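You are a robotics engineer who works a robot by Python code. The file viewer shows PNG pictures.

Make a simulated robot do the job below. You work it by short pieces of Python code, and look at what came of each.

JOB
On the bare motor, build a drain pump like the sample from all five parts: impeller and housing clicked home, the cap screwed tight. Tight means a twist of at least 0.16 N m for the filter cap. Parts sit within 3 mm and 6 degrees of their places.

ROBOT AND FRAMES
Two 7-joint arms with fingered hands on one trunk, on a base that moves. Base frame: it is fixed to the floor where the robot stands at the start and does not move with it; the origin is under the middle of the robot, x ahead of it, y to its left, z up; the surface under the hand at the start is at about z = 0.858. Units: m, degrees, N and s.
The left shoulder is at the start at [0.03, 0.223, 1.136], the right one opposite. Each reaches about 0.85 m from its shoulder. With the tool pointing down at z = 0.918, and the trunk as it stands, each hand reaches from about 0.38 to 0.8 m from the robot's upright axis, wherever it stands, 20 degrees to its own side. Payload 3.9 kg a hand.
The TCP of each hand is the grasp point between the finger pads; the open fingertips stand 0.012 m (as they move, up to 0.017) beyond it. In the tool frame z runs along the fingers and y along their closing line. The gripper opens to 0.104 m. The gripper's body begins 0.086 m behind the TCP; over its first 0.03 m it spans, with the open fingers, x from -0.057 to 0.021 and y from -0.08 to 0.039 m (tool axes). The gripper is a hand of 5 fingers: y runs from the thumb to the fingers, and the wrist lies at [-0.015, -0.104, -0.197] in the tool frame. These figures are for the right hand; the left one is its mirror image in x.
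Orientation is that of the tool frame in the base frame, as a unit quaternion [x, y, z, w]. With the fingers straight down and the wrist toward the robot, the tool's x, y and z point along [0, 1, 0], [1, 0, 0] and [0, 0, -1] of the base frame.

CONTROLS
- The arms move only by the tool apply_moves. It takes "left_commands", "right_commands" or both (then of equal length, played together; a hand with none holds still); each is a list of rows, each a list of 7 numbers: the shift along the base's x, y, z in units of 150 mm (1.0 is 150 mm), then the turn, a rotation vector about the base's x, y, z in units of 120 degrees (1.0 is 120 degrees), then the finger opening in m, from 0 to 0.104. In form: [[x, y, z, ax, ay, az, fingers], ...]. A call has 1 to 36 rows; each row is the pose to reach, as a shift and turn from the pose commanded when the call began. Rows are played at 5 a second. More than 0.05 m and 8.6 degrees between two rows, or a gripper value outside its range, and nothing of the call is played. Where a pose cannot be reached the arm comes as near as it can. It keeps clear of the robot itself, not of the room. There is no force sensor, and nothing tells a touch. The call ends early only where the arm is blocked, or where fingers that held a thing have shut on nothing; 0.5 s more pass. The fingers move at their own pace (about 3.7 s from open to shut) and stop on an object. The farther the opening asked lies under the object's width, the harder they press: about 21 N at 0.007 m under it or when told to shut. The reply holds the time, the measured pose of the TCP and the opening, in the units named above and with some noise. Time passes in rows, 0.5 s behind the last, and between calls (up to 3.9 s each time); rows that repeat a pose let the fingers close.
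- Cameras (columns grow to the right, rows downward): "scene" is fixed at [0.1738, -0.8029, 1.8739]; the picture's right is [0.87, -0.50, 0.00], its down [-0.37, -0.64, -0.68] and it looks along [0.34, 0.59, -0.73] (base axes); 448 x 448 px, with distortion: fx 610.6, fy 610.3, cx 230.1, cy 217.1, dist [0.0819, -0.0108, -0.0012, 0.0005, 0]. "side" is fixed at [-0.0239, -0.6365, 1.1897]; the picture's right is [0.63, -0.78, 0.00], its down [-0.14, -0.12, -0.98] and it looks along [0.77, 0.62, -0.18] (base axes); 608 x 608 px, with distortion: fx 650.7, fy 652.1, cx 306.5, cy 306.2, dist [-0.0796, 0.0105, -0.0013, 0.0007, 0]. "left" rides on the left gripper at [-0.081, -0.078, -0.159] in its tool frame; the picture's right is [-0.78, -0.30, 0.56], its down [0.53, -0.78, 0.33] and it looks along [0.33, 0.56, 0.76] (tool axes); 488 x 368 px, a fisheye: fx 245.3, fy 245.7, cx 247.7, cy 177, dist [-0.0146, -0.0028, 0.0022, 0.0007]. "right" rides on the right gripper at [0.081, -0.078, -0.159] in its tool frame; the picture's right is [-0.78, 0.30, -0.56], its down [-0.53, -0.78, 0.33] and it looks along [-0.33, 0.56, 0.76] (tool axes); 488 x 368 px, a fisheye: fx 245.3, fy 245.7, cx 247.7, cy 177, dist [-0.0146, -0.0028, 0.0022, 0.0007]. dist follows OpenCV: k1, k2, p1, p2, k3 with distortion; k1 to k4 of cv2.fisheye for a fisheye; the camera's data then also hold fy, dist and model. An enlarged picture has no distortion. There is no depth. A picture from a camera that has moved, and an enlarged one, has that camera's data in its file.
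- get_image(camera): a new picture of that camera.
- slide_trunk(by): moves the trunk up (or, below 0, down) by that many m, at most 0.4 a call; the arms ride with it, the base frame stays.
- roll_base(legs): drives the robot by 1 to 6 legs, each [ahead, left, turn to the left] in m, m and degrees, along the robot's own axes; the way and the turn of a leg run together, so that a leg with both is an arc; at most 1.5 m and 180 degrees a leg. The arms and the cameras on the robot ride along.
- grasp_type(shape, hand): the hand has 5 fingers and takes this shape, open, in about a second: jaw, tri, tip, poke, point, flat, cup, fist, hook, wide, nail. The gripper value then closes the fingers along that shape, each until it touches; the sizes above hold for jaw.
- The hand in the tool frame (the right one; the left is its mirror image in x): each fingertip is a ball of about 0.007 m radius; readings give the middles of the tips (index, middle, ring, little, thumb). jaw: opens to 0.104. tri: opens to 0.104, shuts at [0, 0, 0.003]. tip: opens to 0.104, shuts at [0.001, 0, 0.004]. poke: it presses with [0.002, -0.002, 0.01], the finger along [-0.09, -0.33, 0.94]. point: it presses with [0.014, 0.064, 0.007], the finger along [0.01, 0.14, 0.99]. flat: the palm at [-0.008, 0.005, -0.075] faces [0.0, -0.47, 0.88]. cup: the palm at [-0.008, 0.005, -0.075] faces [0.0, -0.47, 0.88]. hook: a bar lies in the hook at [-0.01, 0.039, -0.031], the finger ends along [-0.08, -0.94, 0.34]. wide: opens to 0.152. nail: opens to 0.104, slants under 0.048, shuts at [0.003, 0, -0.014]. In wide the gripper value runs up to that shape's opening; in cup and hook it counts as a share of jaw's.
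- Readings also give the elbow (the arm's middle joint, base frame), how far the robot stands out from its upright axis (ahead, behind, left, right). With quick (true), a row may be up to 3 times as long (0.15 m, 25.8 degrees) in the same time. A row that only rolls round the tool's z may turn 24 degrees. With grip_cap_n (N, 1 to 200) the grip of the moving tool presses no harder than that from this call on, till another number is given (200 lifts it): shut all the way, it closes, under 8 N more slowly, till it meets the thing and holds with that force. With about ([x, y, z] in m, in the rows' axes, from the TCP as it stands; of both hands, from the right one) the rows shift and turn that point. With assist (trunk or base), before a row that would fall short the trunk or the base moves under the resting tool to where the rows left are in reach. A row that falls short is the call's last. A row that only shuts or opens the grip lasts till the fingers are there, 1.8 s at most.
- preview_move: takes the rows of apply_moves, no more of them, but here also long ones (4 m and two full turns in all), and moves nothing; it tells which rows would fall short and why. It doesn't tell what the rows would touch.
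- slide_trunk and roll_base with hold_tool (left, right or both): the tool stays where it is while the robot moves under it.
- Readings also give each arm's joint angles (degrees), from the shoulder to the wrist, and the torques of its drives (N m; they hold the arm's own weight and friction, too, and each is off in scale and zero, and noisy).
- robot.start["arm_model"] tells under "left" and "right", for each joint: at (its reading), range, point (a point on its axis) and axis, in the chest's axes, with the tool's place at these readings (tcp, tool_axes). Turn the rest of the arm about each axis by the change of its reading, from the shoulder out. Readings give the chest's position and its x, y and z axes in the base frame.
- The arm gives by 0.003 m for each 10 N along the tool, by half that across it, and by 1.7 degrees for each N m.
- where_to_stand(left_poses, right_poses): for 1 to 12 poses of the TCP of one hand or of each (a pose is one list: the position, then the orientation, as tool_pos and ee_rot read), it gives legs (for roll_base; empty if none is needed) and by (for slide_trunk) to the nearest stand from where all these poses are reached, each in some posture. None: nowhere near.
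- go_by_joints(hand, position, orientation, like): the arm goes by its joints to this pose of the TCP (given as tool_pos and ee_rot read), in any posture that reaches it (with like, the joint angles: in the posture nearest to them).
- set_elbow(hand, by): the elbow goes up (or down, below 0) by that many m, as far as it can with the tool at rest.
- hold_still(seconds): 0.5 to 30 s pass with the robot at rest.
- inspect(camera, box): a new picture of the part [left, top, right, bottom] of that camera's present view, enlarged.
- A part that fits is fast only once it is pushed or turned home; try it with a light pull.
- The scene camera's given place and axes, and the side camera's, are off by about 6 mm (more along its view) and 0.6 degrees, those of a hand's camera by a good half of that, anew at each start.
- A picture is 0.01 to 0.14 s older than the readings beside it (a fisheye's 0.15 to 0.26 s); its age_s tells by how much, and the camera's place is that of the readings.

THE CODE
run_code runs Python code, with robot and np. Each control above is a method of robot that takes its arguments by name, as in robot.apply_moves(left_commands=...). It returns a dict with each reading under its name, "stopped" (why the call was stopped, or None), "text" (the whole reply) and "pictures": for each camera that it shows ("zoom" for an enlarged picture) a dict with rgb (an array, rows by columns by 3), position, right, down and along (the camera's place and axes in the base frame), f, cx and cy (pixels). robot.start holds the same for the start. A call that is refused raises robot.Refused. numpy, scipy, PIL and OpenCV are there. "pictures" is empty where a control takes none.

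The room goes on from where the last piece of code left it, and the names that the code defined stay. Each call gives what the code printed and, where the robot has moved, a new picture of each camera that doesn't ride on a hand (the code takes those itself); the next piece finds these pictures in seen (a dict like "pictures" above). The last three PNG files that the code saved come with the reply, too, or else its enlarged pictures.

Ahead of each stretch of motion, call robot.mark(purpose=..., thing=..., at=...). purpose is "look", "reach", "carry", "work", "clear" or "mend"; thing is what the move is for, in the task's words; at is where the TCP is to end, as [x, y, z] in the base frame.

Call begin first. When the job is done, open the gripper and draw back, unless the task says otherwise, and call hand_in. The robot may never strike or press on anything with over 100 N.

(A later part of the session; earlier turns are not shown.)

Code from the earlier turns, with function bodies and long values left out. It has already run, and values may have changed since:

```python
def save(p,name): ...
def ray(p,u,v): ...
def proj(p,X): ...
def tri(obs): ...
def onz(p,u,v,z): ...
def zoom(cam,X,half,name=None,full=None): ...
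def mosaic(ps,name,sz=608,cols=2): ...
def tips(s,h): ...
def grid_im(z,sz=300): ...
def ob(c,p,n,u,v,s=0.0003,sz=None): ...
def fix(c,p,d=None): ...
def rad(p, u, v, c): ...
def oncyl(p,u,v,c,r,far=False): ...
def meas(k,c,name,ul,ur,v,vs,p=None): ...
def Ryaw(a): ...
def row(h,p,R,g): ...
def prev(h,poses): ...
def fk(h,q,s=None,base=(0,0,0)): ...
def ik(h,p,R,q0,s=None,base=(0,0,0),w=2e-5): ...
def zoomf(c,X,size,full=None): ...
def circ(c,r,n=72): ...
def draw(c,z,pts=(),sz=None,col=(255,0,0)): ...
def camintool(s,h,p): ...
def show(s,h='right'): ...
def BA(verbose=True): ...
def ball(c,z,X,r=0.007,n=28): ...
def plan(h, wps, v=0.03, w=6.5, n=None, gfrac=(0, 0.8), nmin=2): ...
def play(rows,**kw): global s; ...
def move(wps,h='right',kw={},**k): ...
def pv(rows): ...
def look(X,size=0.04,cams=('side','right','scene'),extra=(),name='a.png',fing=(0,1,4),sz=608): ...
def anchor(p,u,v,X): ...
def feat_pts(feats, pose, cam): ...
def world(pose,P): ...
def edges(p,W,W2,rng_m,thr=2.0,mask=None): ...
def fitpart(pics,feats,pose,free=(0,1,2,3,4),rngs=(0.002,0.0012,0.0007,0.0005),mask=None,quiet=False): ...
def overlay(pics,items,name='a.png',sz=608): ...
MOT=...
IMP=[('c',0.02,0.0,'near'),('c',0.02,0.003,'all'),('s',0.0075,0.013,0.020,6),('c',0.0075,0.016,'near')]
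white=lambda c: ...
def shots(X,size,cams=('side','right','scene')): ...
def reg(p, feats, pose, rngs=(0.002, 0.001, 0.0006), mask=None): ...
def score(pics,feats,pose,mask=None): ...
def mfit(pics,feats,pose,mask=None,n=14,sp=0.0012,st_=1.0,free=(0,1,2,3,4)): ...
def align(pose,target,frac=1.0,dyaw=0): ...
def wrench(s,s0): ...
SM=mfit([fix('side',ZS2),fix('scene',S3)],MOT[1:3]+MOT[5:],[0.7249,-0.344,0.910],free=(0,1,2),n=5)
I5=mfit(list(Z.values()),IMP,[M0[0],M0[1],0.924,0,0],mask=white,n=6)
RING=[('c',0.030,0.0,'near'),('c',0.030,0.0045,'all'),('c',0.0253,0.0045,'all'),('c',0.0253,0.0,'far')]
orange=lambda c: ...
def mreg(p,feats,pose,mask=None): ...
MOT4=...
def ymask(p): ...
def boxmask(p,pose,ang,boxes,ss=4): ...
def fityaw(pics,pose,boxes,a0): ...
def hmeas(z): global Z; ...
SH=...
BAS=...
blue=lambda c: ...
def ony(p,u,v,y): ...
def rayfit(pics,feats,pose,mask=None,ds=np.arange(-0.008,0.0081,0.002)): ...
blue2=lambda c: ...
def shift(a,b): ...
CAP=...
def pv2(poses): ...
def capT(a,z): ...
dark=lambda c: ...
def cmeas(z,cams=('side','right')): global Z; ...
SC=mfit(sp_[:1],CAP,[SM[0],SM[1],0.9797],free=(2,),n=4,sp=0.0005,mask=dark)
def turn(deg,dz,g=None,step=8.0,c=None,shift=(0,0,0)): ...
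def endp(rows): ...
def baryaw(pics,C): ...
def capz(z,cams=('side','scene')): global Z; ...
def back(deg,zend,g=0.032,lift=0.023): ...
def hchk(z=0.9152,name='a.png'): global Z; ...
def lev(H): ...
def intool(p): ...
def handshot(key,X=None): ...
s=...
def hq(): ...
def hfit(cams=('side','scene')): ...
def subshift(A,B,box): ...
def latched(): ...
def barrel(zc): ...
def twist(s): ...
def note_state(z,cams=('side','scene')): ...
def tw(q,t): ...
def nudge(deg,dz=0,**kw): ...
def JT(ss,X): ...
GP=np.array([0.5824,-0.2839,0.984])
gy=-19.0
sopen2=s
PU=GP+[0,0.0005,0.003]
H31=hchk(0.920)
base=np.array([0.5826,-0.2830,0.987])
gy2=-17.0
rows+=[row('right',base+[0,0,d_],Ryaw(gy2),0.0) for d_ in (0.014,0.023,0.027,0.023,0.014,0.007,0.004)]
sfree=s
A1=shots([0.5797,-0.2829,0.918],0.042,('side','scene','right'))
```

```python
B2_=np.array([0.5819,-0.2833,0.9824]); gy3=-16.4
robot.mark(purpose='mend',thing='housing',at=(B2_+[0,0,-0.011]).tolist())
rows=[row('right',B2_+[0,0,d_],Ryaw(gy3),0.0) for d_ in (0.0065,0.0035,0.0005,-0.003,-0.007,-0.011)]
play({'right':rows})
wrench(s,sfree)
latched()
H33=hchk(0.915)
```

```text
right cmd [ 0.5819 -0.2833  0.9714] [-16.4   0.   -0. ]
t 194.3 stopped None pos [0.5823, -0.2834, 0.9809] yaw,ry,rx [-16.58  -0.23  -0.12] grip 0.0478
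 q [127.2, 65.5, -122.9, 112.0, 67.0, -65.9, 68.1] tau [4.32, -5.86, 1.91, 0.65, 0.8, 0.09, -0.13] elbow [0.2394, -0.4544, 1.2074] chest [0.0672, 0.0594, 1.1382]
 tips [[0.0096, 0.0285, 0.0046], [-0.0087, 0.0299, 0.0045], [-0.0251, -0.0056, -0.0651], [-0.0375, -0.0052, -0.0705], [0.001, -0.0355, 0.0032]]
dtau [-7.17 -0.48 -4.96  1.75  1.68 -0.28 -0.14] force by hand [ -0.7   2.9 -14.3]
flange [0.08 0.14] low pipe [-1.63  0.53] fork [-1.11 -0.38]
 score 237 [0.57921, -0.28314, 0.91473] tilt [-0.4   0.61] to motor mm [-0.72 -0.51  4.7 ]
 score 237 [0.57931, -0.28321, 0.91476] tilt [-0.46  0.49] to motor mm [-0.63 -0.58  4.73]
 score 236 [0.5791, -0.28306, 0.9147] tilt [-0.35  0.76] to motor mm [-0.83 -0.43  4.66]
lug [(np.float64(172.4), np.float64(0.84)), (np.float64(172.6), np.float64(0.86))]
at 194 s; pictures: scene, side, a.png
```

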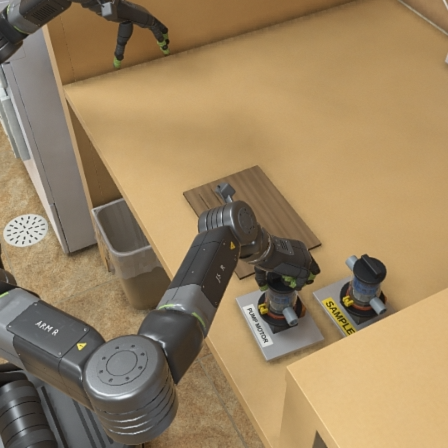

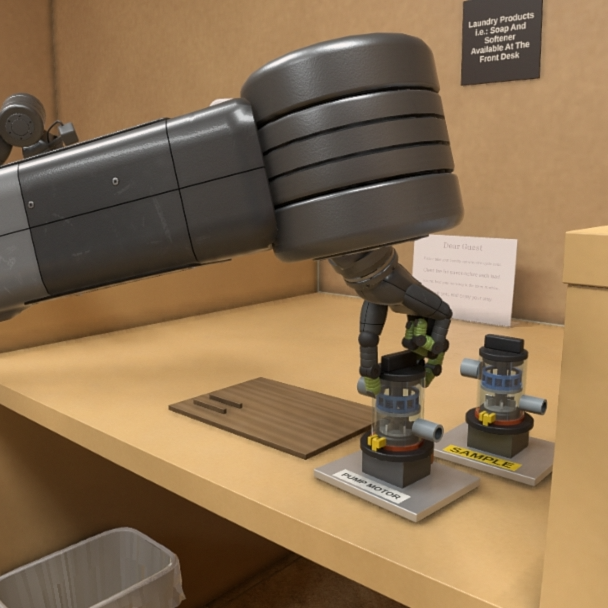

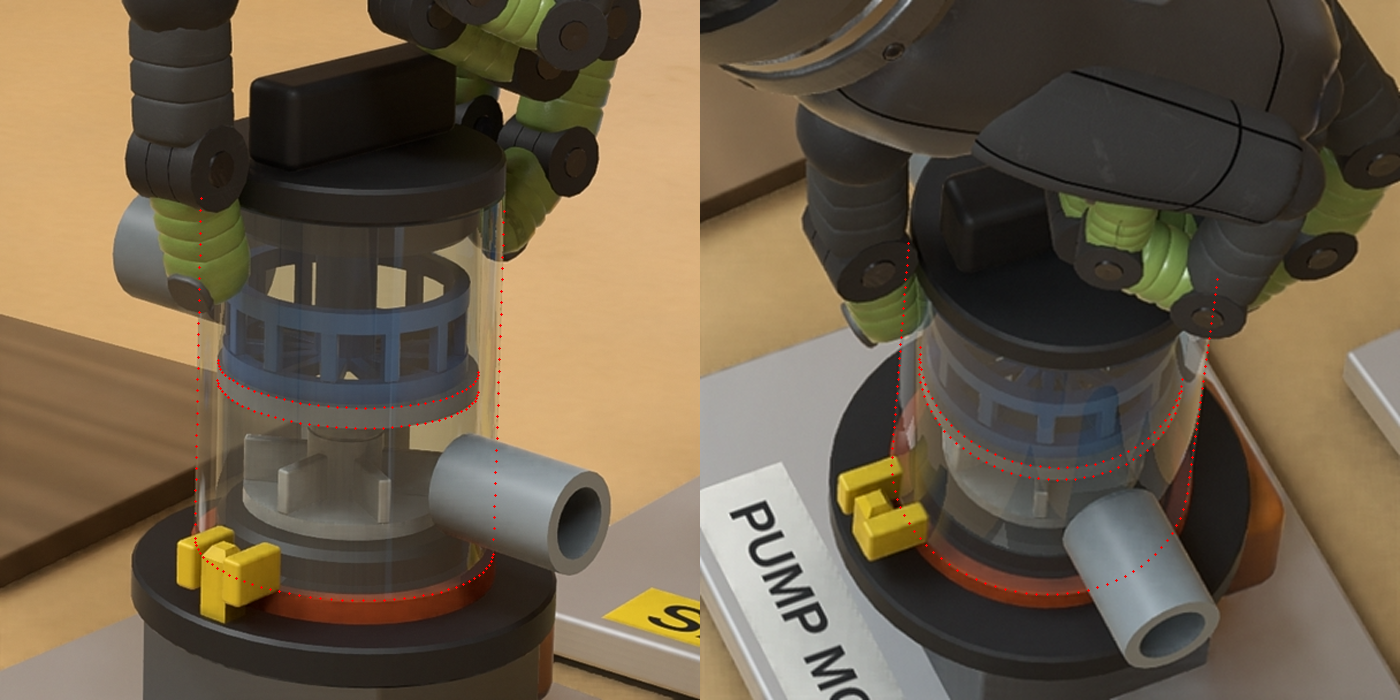

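```python
print('sample',SH,SM,SC)
robot.mark(purpose='work',thing='housing',at=(B2_+[0,0,0.001]).tolist())
rows=[row('right',B2_+[0,0,d_],Ryaw(gy3),0.0) for d_ in (-0.005,-0.001,0.001)]
play({'right':rows})
wrench(s,sfree)
latched()
H34=hchk(0.9155)
```

```text
sample [ 0.7262 -0.3439  0.915   0.      0.    ] [ 0.7262 -0.3439  0.9104  0.      0.    ] [ 0.7262 -0.3439  0.9803  0.      0.    ]
right cmd [ 0.5819 -0.2833  0.9834] [-16.4   0.   -0. ]
t 195.2 stopped None pos [0.5816, -0.2831, 0.9827] yaw,ry,rx [-16.58   0.25  -0.05] grip 0.0477
 q [127.6, 65.6, -122.5, 112.2, 67.7, -66.8, 67.7] tau [12.54, -5.4, 7.09, -0.26, -0.44, 0.25, -0.1] elbow [0.2435, -0.4534, 1.2119] chest [0.0707, 0.0579, 1.138]
 tips [[0.0096, 0.0285, 0.0046], [-0.0097, 0.0311, 0.0045], [-0.0251, -0.0056, -0.0651], [-0.0375, -0.0052, -0.0705], [0.001, -0.0355, 0.0032]]
dtau [ 1.05 -0.02  0.22  0.84  0.44 -0.12 -0.11] force by hand [-3.8  1.   2.6]
flange [0.04 0.15] low pipe [-1.66  0.57] fork [-1.07 -0.41]
 score 243 [0.5794, -0.28336, 0.91478] tilt [-0.59  0.39] to motor mm [-0.53 -0.73  4.74]
 score 241 [0.57936, -0.28324, 0.91479] tilt [-0.47  0.4 ] to motor mm [-0.57 -0.62  4.76]
 score 240 [0.57917, -0.2831, 0.91473] tilt [-0.37  0.66] to motor mm [-0.76 -0.47  4.69]
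lug [(np.float64(171.6), np.float64(0.84)), (np.float64(172.0), np.float64(0.86))]
at 195 s; pictures: scene, side, a.png
```

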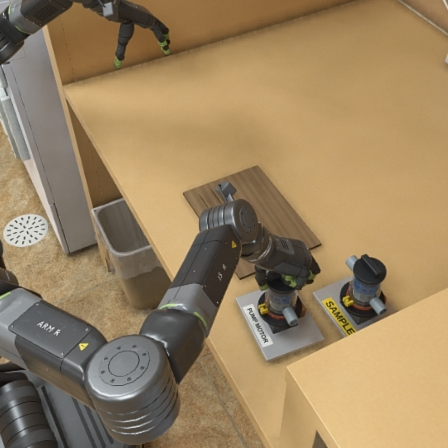

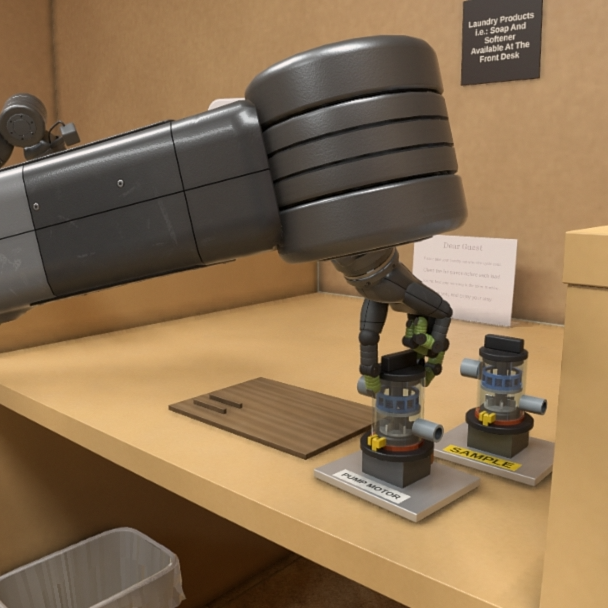

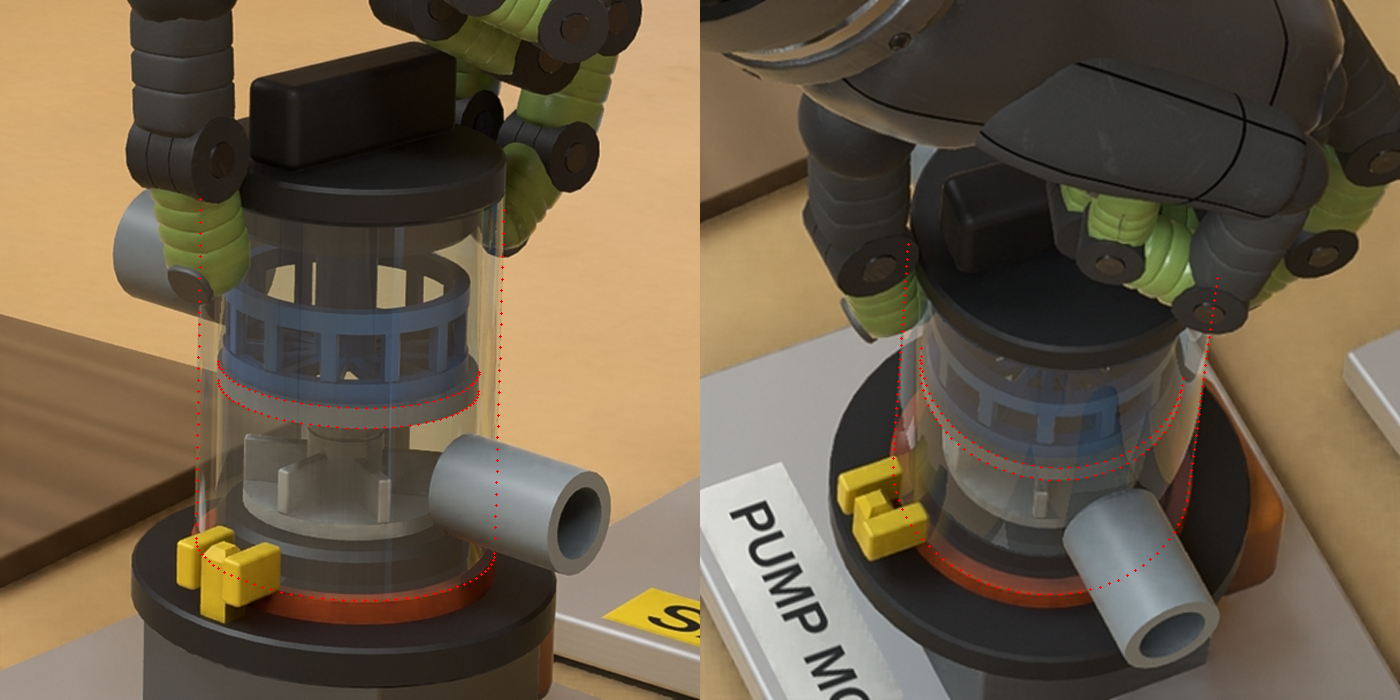

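```python
robot.mark(purpose='work',thing='housing',at=(B2_+[0,0,0.0032]).tolist())
rows=[row('right',B2_+[0.0003,0,d_],Ryaw(gy3),0.0) for d_ in (0.0022,0.0032)]
play({'right':rows})
wrench(s,sfree)
latched()
H35=hchk(0.9155)
```

```text
right cmd [ 0.5822 -0.2833  0.9856] [-16.4   0.   -0. ]
t 195.7 stopped None pos [0.5816, -0.2833, 0.9831] yaw,ry,rx [-16.58   0.25  -0.05] grip 0.0477
 q [127.6, 65.6, -122.4, 112.2, 67.9, -66.9, 67.5] tau [14.64, -5.51, 8.79, -1.79, -0.99, 0.35, -0.1] elbow [0.239, -0.4559, 1.2095] chest [0.0709, 0.058, 1.1381]
 tips [[0.0096, 0.0285, 0.0046], [-0.0097, 0.0311, 0.0045], [-0.0251, -0.0056, -0.0651], [-0.0375, -0.0052, -0.0705], [0.001, -0.0355, 0.0032]]
dtau [ 3.15 -0.13  1.92 -0.69 -0.11 -0.02 -0.11] force by hand [-3.1 -0.2  6.9]
flange [0.03 0.13] low pipe [-1.65  0.56] fork [-0.89 -0.5 ]
 score 242 [0.57945, -0.28343, 0.91482] tilt [-0.62  0.3 ] to motor mm [-0.48 -0.8   4.78]
 score 239 [0.57933, -0.2832, 0.91475] tilt [-0.44  0.49] to motor mm [-0.61 -0.57  4.72]
 score 238 [0.57911, -0.28306, 0.91472] tilt [-0.31  0.74] to motor mm [-0.82 -0.44  4.68]
lug [(np.float64(171.4), np.float64(0.84)), (np.float64(171.6), np.float64(0.86))]
at 196 s; pictures: scene, side, a.png
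```

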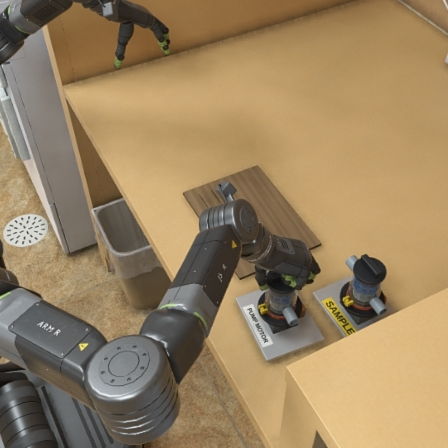

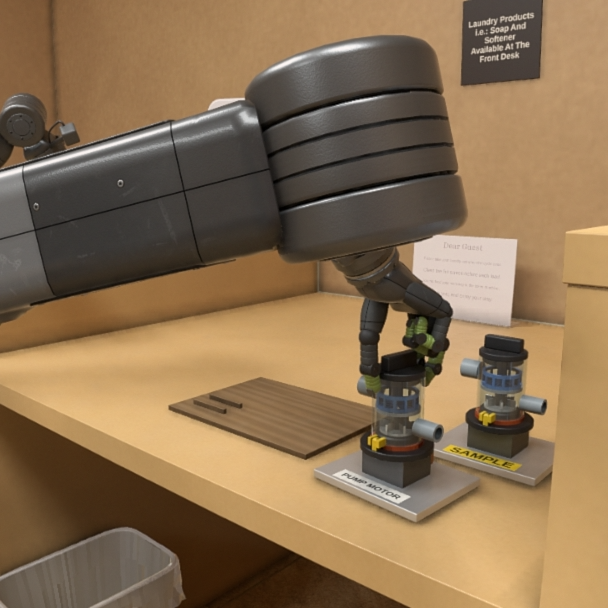

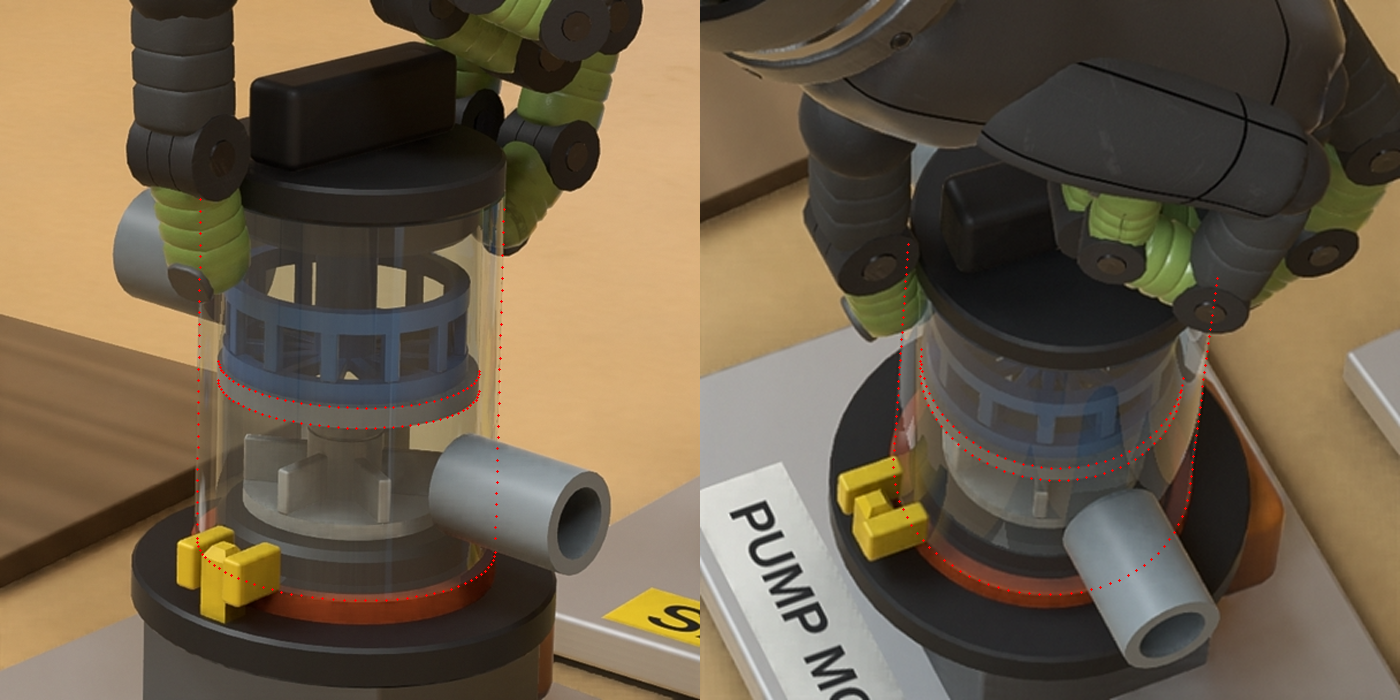

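```python
END=np.array([0.50,-0.22,1.12])
robot.mark(purpose='clear',thing='housing',at=END.tolist())
q_=B2_+[0.0003,0,0.0012]
rows=[row('right',q_,Ryaw(gy3),0.0),row('right',q_,Ryaw(gy3),0.078)]
rows+=[row('right',q_+[0,0,0.006],Ryaw(gy3),0.082),row('right',q_+[0,0,0.022],Ryaw(gy3),0.087),row('right',q_+[0,0,0.046],Ryaw(gy3),0.092)]
a_=q_+[0,0,0.046]
for fxy,fz,g_ in ((0.08,0.30,0.097),(0.28,0.56,0.102),(0.55,0.78,0.104),(0.80,0.92,0.104),(0.95,0.98,0.104),(1,1,0.104)):
    rows.append(row('right',a_+(END-a_)*np.array([fxy,fxy,fz]),Ryaw(gy3*(1-fxy)),g_))
if pv({'right':rows}):
    play({'right':rows})
    latched()
    H36=hchk(0.915)
```

```text
['every row is in reach']
right cmd [ 0.5  -0.22  1.12] [ 0.  0. -0.]
t 199.5 stopped None pos [0.4994, -0.2197, 1.1191] yaw,ry,rx [-0.08  0.   -0.  ] grip 0.0957
 q [145.5, 67.2, -111.9, 120.9, 90.4, -80.0, 52.7] tau [8.05, -7.69, 5.12, -2.9, -0.54, 0.44, -0.1] elbow [0.2052, -0.4573, 1.2436] chest [0.0688, 0.0584, 1.1366]
 tips [[0.0099, 0.0589, 0.0032], [-0.0094, 0.0586, 0.0038], [-0.025, -0.007, -0.0551], [-0.0357, -0.0082, -0.062], [-0.0001, -0.0601, 0.0012]]
flange [0.02 0.03] low pipe [-1.66  0.45] fork [-1.   -0.35]
 score 245 [0.57905, -0.2831, 0.91468] tilt [-0.34  0.89] to motor mm [-0.88 -0.48  4.64]
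 score 244 [0.57898, -0.28304, 0.91463] tilt [-0.28  1.01] to motor mm [-0.95 -0.41  4.6 ]
 score 244 [0.57922, -0.28329, 0.91474] tilt [-0.49  0.65] to motor mm [-0.71 -0.66  4.71]
lug [(np.float64(172.6), np.float64(0.86)), (np.float64(173.2), np.float64(0.88))]
at 201 s; pictures: scene, side, a.png
```

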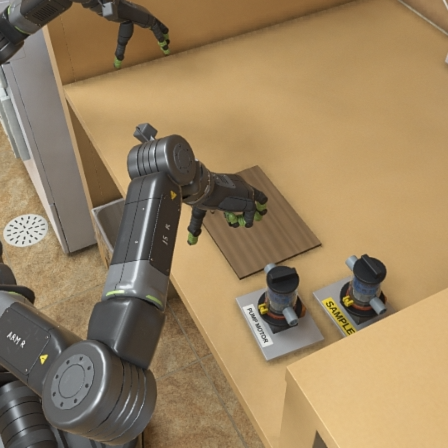

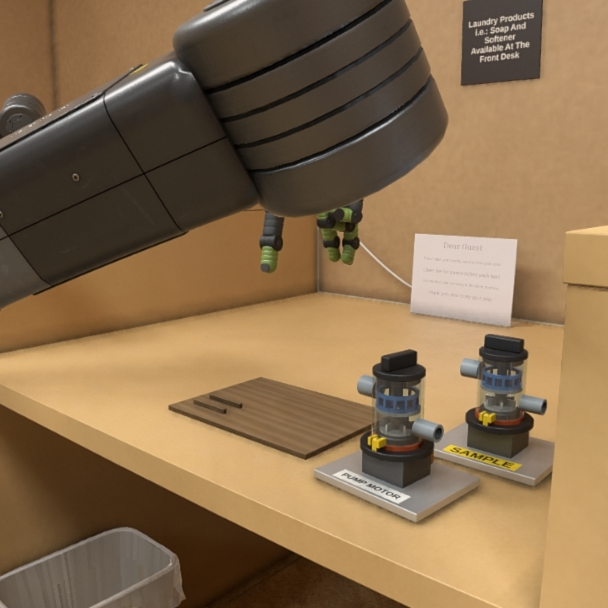

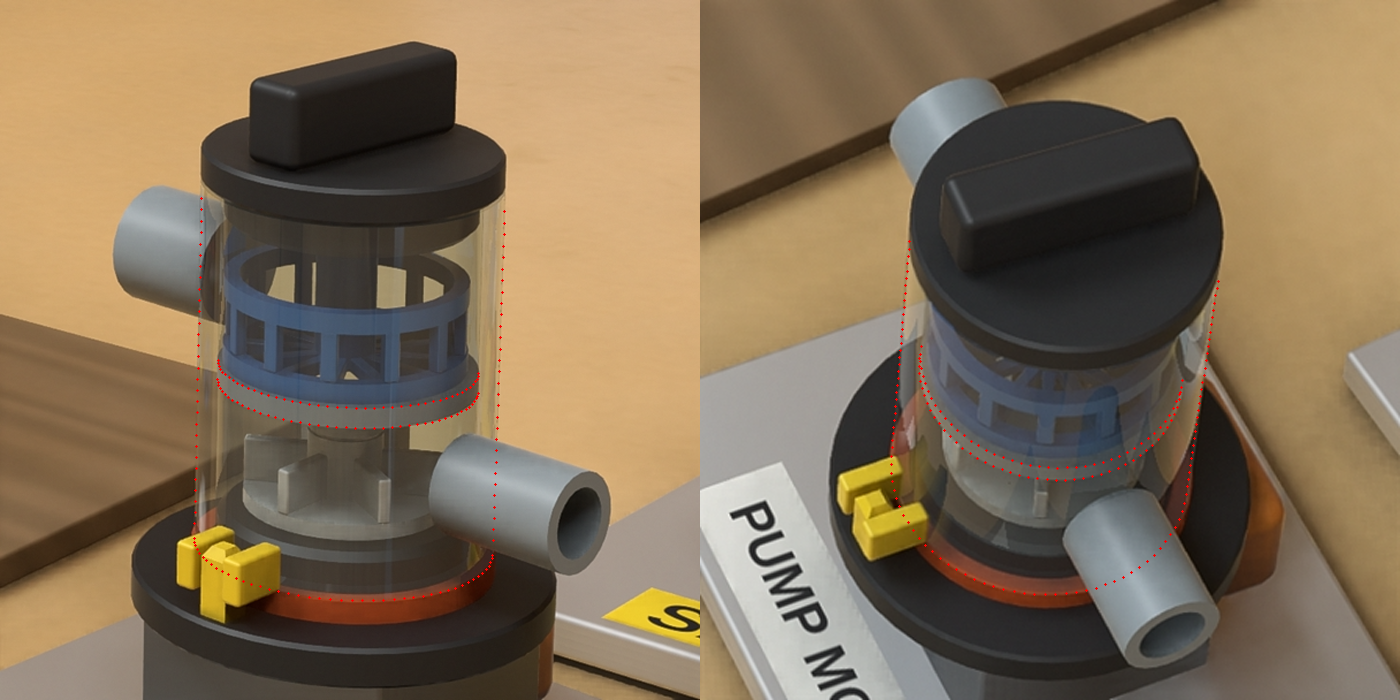

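```python
res={}
for nm,(cx_,cy_) in (('built',(0.5796,-0.2829)),('sample',(0.7262,-0.3439))):
    print('==',nm)
    for pn_,feats,z_,mk,dz in (('cap',CAP,0.9802,dark,0.012),('basket',BAS,0.952,blue2,0.009),('ring',RING,0.910,orange,0.003),('impeller',IMP,I5[2],None,0.008)):
        try:
            P_=shots([cx_,cy_,z_+dz],0.045,('side','scene'))
            print(pn_,end='')
            res[nm,pn_]=mfit(P_,feats,np.array([cx_,cy_,z_,0,0]),mask=mk,n=8,sp=0.0006,st_=0.5)
        except Exception as e: print(pn_,'err',e)
F1=shots([0.5797,-0.2829,0.955],0.07,('side','scene'))
F2=shots([0.7262,-0.3439,0.955],0.07,('side','scene'))
mosaic([F1['side'],F2['side'],F1['scene'],F2['scene']],'a.png',700,2)
try:
    print('bar',baryaw(shots([0.5797,-0.2829,1.0],0.045,('side','scene')),res['built','cap']))
except Exception as e: print('bar err',e)
st_p=robot.start['pictures']
n1=robot.get_image(camera='scene')['pictures']['scene']; n2=robot.get_image(camera='side')['pictures']['side']
mosaic([st_p['scene'],n1,st_p['side'],n2],'b.png',608,2)
```

```text
== built
capcap err list index out of range
basketbasket err list index out of range
ringring err list index out of range
impellerimpeller err list index out of range
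== sample
capcap err list index out of range
basketbasket err list index out of range
ringring err list index out of range
impellerimpeller err list index out of range
bar err ('built', 'cap')
at 214 s; pictures: a.png, b.png
```

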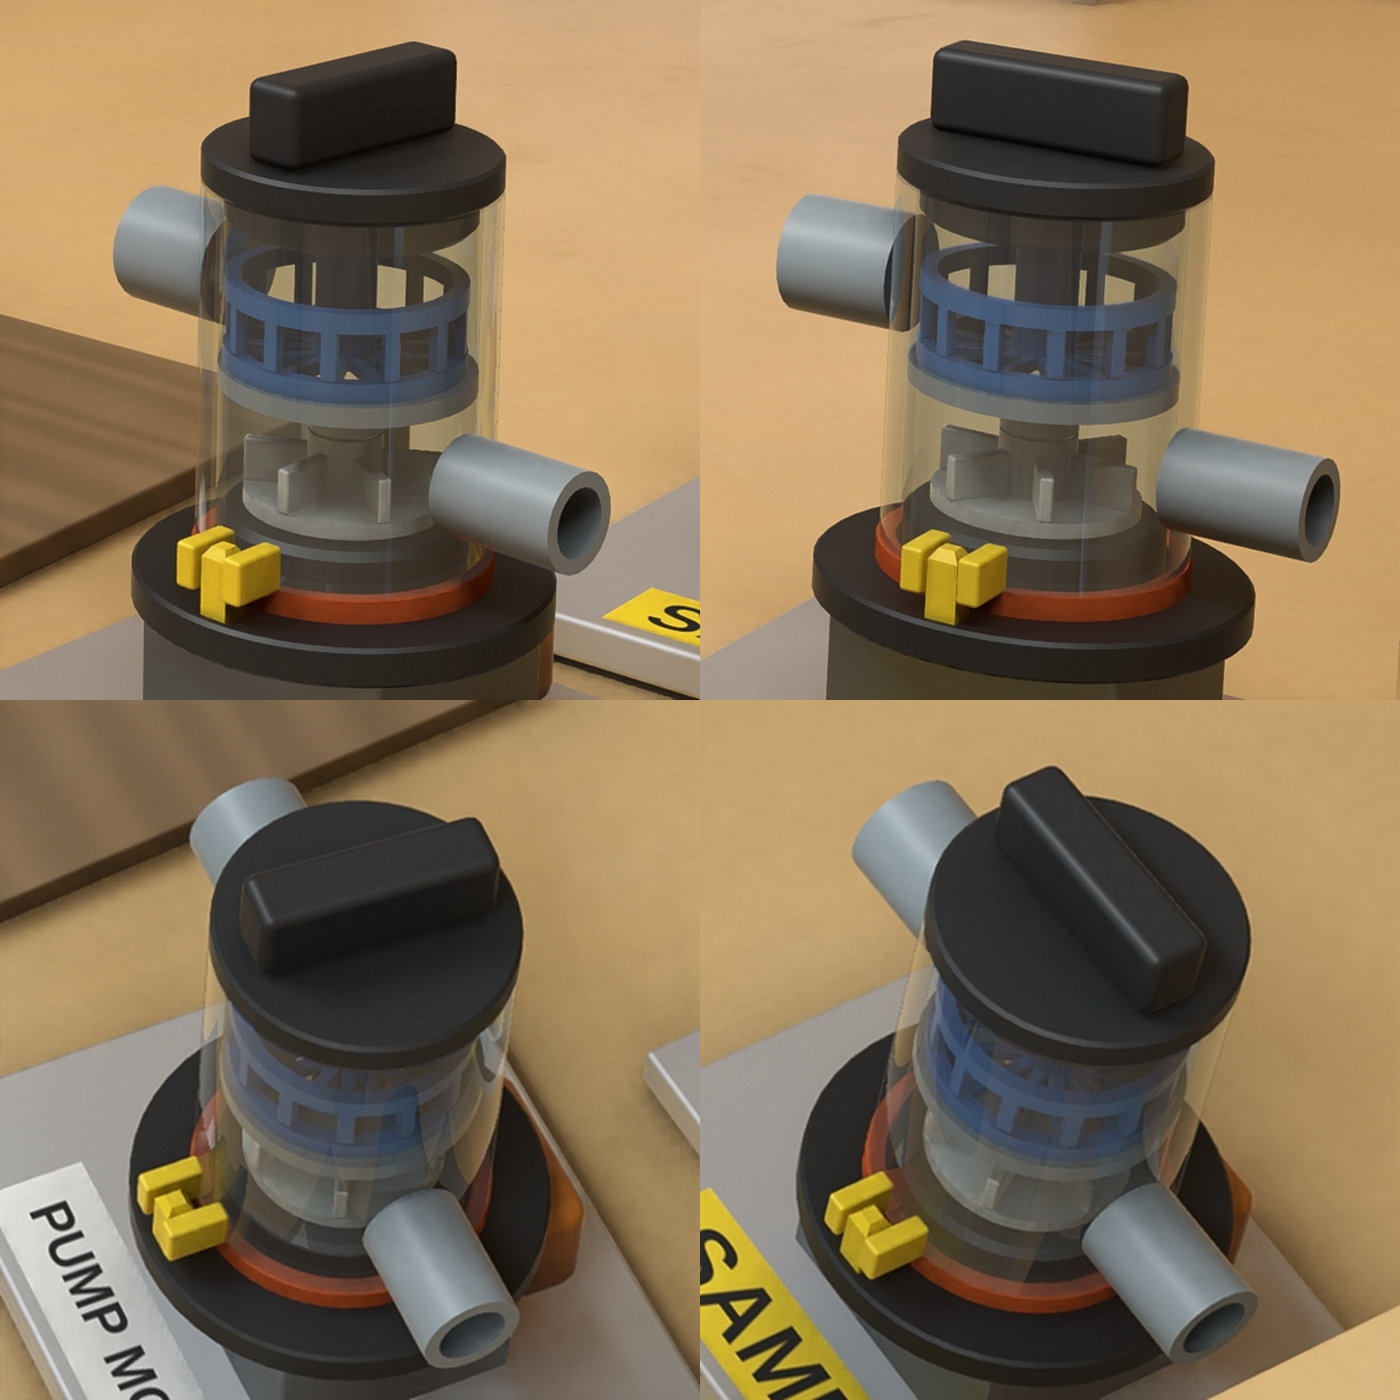

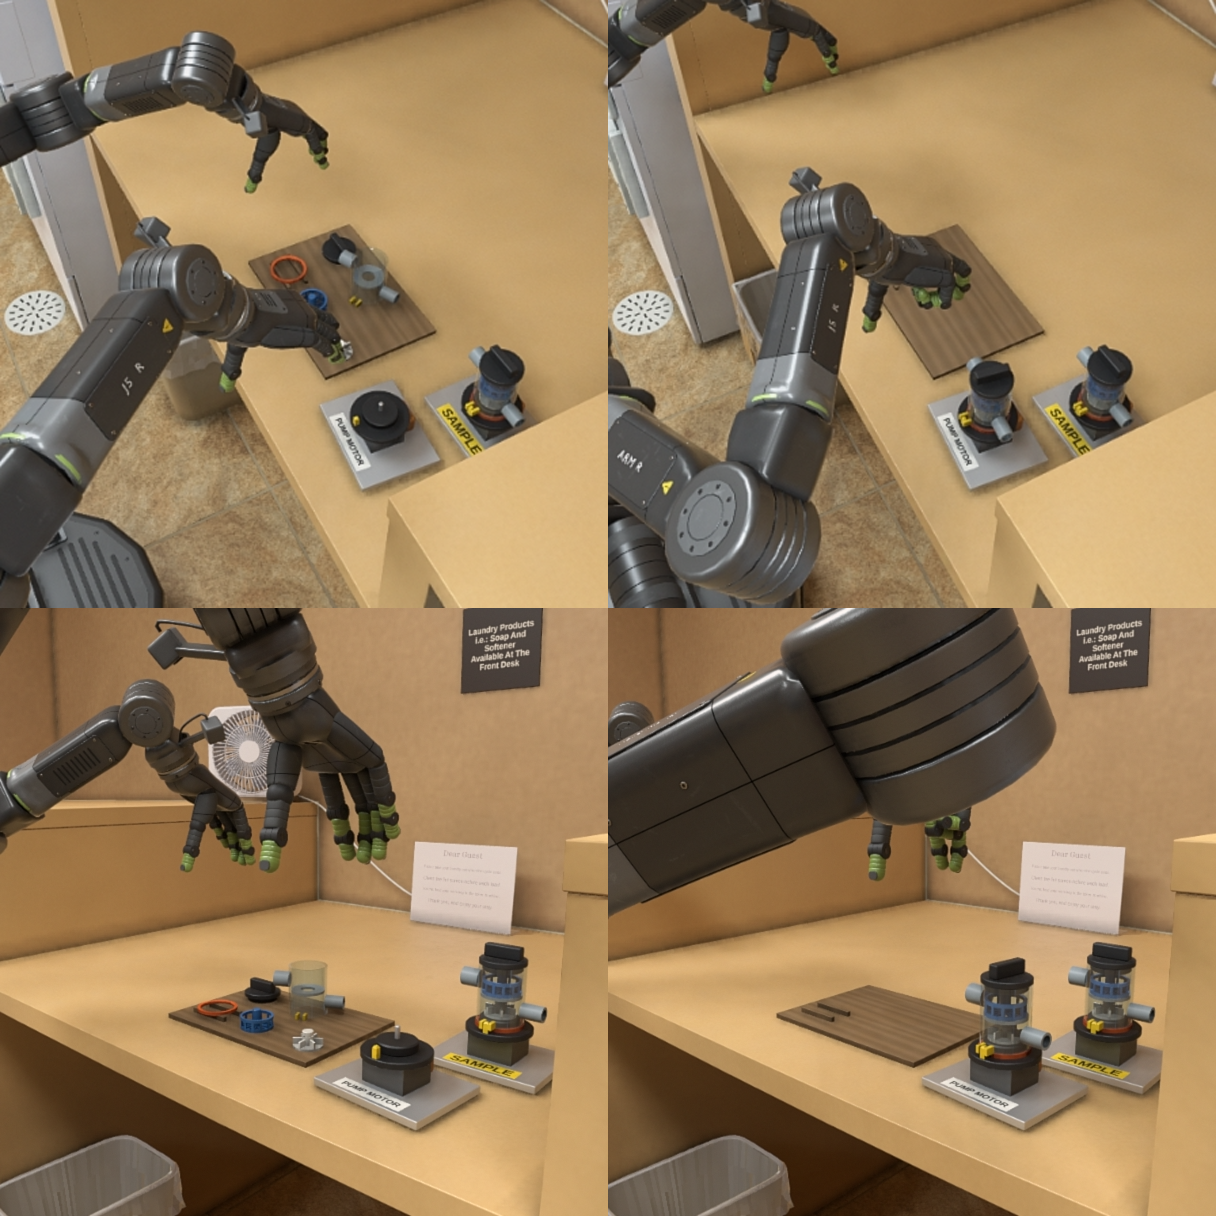

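```python
import traceback
res={}
for nm,(cx_,cy_) in (('built',(0.5796,-0.2829)),('sample',(0.7262,-0.3439))):
    print('==',nm)
    for pn_,feats,z_,mk,dz in (('cap',CAP,0.9802,dark,0.012),('basket',BAS,0.952,blue2,0.009),('ring',RING,0.910,orange,0.003),('impeller',IMP,I5[2],None,0.008)):
        try:
            P_=shots([cx_,cy_,z_+dz],0.045,('side','scene'))
            print(pn_)
            res[nm,pn_]=mfit(P_,feats,np.array([cx_,cy_,z_,0,0]),mask=mk,sp=0.0006,st_=0.5)
        except Exception as e: traceback.print_exc()
print(I5)
print(res)
latched()
mosaic([F1['side'],F2['side']],'a.png',500,2)
```

```text
== built
cap
Traceback (most recent call last):
  File "code126", line 9, in <module>
    res[nm,pn_]=mfit(P_,feats,np.array([cx_,cy_,z_,0,0]),mask=mk,sp=0.0006,st_=0.5)
                ~~~~^^^^^^^^^^^^^^^^^^^^^^^^^^^^^^^^^^^^^^^^^^^^^^^^^^^^^^^^^^^^^^^
  File "code27", line 18, in mfit
    return out[0][1]
           ~~~^^^
IndexError: list index out of range
basket
Traceback (most recent call last):
  File "code126", line 9, in <module>
    res[nm,pn_]=mfit(P_,feats,np.array([cx_,cy_,z_,0,0]),mask=mk,sp=0.0006,st_=0.5)
                ~~~~^^^^^^^^^^^^^^^^^^^^^^^^^^^^^^^^^^^^^^^^^^^^^^^^^^^^^^^^^^^^^^^
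  File "code27", line 18, in mfit
    return out[0][1]
           ~~~^^^
IndexError: list index out of range
ring
Traceback (most recent call last):
  File "code126", line 9, in <module>
    res[nm,pn_]=mfit(P_,feats,np.array([cx_,cy_,z_,0,0]),mask=mk,sp=0.0006,st_=0.5)
                ~~~~^^^^^^^^^^^^^^^^^^^^^^^^^^^^^^^^^^^^^^^^^^^^^^^^^^^^^^^^^^^^^^^
  File "code27", line 18, in mfit
    return out[0][1]
           ~~~^^^
IndexError: list index out of range
impeller
Traceback (most recent call last):
  File "code126", line 9, in <module>
    res[nm,pn_]=mfit(P_,feats,np.array([cx_,cy_,z_,0,0]),mask=mk,sp=0.0006,st_=0.5)
                ~~~~^^^^^^^^^^^^^^^^^^^^^^^^^^^^^^^^^^^^^^^^^^^^^^^^^^^^^^^^^^^^^^^
  File "code27", line 18, in mfit
    return out[0][1]
           ~~~^^^
IndexError: list index out of range
== sample
cap
Traceback (most recent call last):
  File "code126", line 9, in <module>
    res[nm,pn_]=mfit(P_,feats,np.array([cx_,cy_,z_,0,0]),mask=mk,sp=0.0006,st_=0.5)
                ~~~~^^^^^^^^^^^^^^^^^^^^^^^^^^^^^^^^^^^^^^^^^^^^^^^^^^^^^^^^^^^^^^^
  File "code27", line 18, in mfit
    return out[0][1]
           ~~~^^^
IndexError: list index out of range
basket
Traceback (most recent call last):
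  File "code126", line 9, in <module>
    res[nm,pn_]=mfit(P_,feats,np.array([cx_,cy_,z_,0,0]),mask=mk,sp=0.0006,st_=0.5)
                ~~~~^^^^^^^^^^^^^^^^^^^^^^^^^^^^^^^^^^^^^^^^^^^^^^^^^^^^^^^^^^^^^^^
  File "code27", line 18, in mfit
    return out[0][1]
           ~~~^^^
IndexError: list index out of range
ring
Traceback (most recent call last):
  File "code126", line 9, in <module>
    res[nm,pn_]=mfit(P_,feats,np.array([cx_,cy_,z_,0,0]),mask=mk,sp=0.0006,st_=0.5)
                ~~~~^^^^^^^^^^^^^^^^^^^^^^^^^^^^^^^^^^^^^^^^^^^^^^^^^^^^^^^^^^^^^^^
  File "code27", line 18, in mfit
    return out[0][1]
           ~~~^^^
IndexError: list index out of range
impeller
Traceback (most recent call last):
  File "code126", line 9, in <module>
    res[nm,pn_]=mfit(P_,feats,np.array([cx_,cy_,z_,0,0]),mask=mk,sp=0.0006,st_=0.5)
                ~~~~^^^^^^^^^^^^^^^^^^^^^^^^^^^^^^^^^^^^^^^^^^^^^^^^^^^^^^^^^^^^^^^
  File "code27", line 18, in mfit
    return out[0][1]
           ~~~^^^
IndexError: list index out of range
[ 0.5798 -0.2829  0.9233 -0.0033 -0.0067]
{}
flange [0.02 0.03] low pipe [-1.63  0.42] fork [-1.01 -0.35]
at 224 s; pictures: a.png
```

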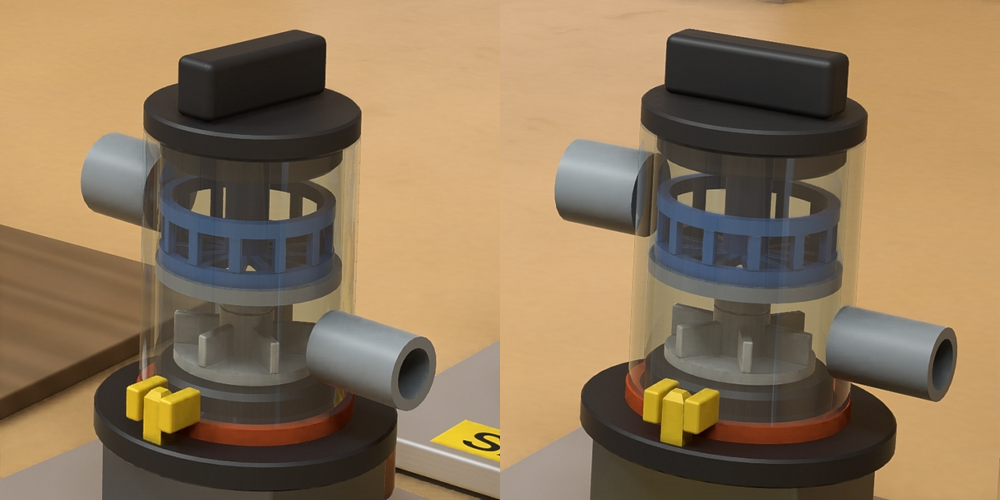

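```python
res={}
for nm,(cx_,cy_) in (('built',(0.5796,-0.2829)),('sample',(0.7262,-0.3439))):
    print('==',nm)
    for pn_,feats,z_,mk,dz in (('cap',CAP,0.9802,dark,0.012),('basket',BAS,0.952,blue2,0.009),('ring',RING,0.910,orange,0.003),('impeller',IMP,I5[2],None,0.008)):
        try:
            P_=list(shots([cx_,cy_,z_+dz],0.045,('side','scene')).values())
            print(pn_)
            res[nm,pn_]=mfit(P_,feats,np.array([cx_,cy_,z_,0,0]),mask=mk,n=6,sp=0.0005,st_=0.5)
        except Exception as e: print('err',e)
try:
    print('bar',baryaw(list(shots([0.5797,-0.2829,1.0],0.045,('side','scene')).values()),res['built','cap']))
except Exception as e: print('bar err',e)
mosaic([F1['side'],F2['side']],'a.png',400,2)
```

```text
== built
cap
 score 259 [0.57965, -0.28284, 0.98034] tilt [ 0.32 -0.36] to motor mm [-0.28 -0.21 70.31]
 score 259 [0.57964, -0.28284, 0.98034] tilt [ 0.32 -0.35] to motor mm [-0.29 -0.21 70.31]
 score 259 [0.57965, -0.28284, 0.98034] tilt [ 0.32 -0.36] to motor mm [-0.29 -0.21 70.31]
basket
 score 287 [0.57972, -0.28209, 0.95212] tilt [ 0.05 -0.26] to motor mm [-0.21  0.54 42.09]
 score 286 [0.57972, -0.28208, 0.95212] tilt [ 0.05 -0.27] to motor mm [-0.21  0.54 42.09]
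 score 286 [0.57972, -0.28208, 0.95212] tilt [ 0.05 -0.26] to motor mm [-0.21  0.55 42.08]
ring
 score 78 [0.5798, -0.28245, 0.91019] tilt [0.05 0.12] to motor mm [-0.13  0.18  0.16]
 score 78 [0.5798, -0.28246, 0.91018] tilt [0.03 0.15] to motor mm [-0.14  0.17  0.15]
 score 78 [0.5798, -0.28246, 0.91018] tilt [0.03 0.15] to motor mm [-0.13  0.17  0.14]
impeller
 score 165 [0.5798, -0.28272, 0.92314] tilt [-0.15  0.24] to motor mm [-0.13 -0.09 13.11]
 score 165 [0.5798, -0.28271, 0.92314] tilt [-0.13  0.24] to motor mm [-0.13 -0.09 13.11]
 score 165 [0.5798, -0.28272, 0.92313] tilt [-0.18  0.26] to motor mm [-0.13 -0.09 13.1 ]
== sample
cap
 score 262 [0.72576, -0.34409, 0.98058] tilt [ 0.24 -0.29] to motor mm [145.83 -61.47  70.55]
 score 262 [0.72575, -0.3441, 0.98059] tilt [ 0.22 -0.27] to motor mm [145.82 -61.47  70.56]
 score 262 [0.72575, -0.3441, 0.98059] tilt [ 0.22 -0.27] to motor mm [145.82 -61.47  70.56]
basket
 score 288 [0.72592, -0.34403, 0.95234] tilt [ 0.   -0.17] to motor mm [145.99 -61.4   42.31]
 score 287 [0.72592, -0.34403, 0.95234] tilt [ 0.   -0.16] to motor mm [145.99 -61.4   42.31]
 score 287 [0.72592, -0.34403, 0.95235] tilt [ 0.01 -0.18] to motor mm [145.99 -61.4   42.32]
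ring
 score 97 [0.72594, -0.34406, 0.91069] tilt [-0.14 -0.01] to motor mm [146.01 -61.43   0.66]
 score 97 [0.72593, -0.34406, 0.9107] tilt [-0.14 -0.03] to motor mm [146.   -61.44   0.67]
 score 97 [0.72593, -0.34406, 0.91071] tilt [-0.13 -0.04] to motor mm [146.   -61.43   0.68]
impeller
 score 218 [0.72605, -0.3439, 0.92348] tilt [ 0.07 -0.12] to motor mm [146.12 -61.27  13.44]
 score 218 [0.72605, -0.3439, 0.92348] tilt [ 0.07 -0.12] to motor mm [146.12 -61.27  13.44]
 score 218 [0.72605, -0.34389, 0.92347] tilt [ 0.08 -0.1 ] to motor mm [146.12 -61.26  13.44]
bar [(83, np.float64(84.0)), (83, np.float64(83.0)), (81, np.float64(85.0)), (81, np.float64(81.0))]
at 237 s; pictures: a.png
```

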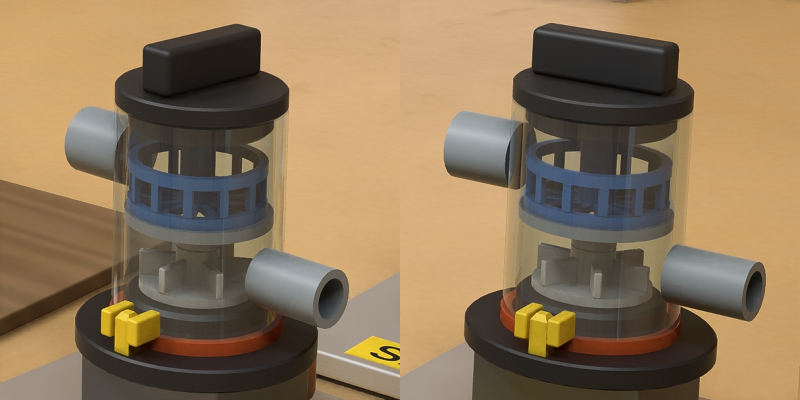

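Request:
hand_in()

```text
Handed in.
```

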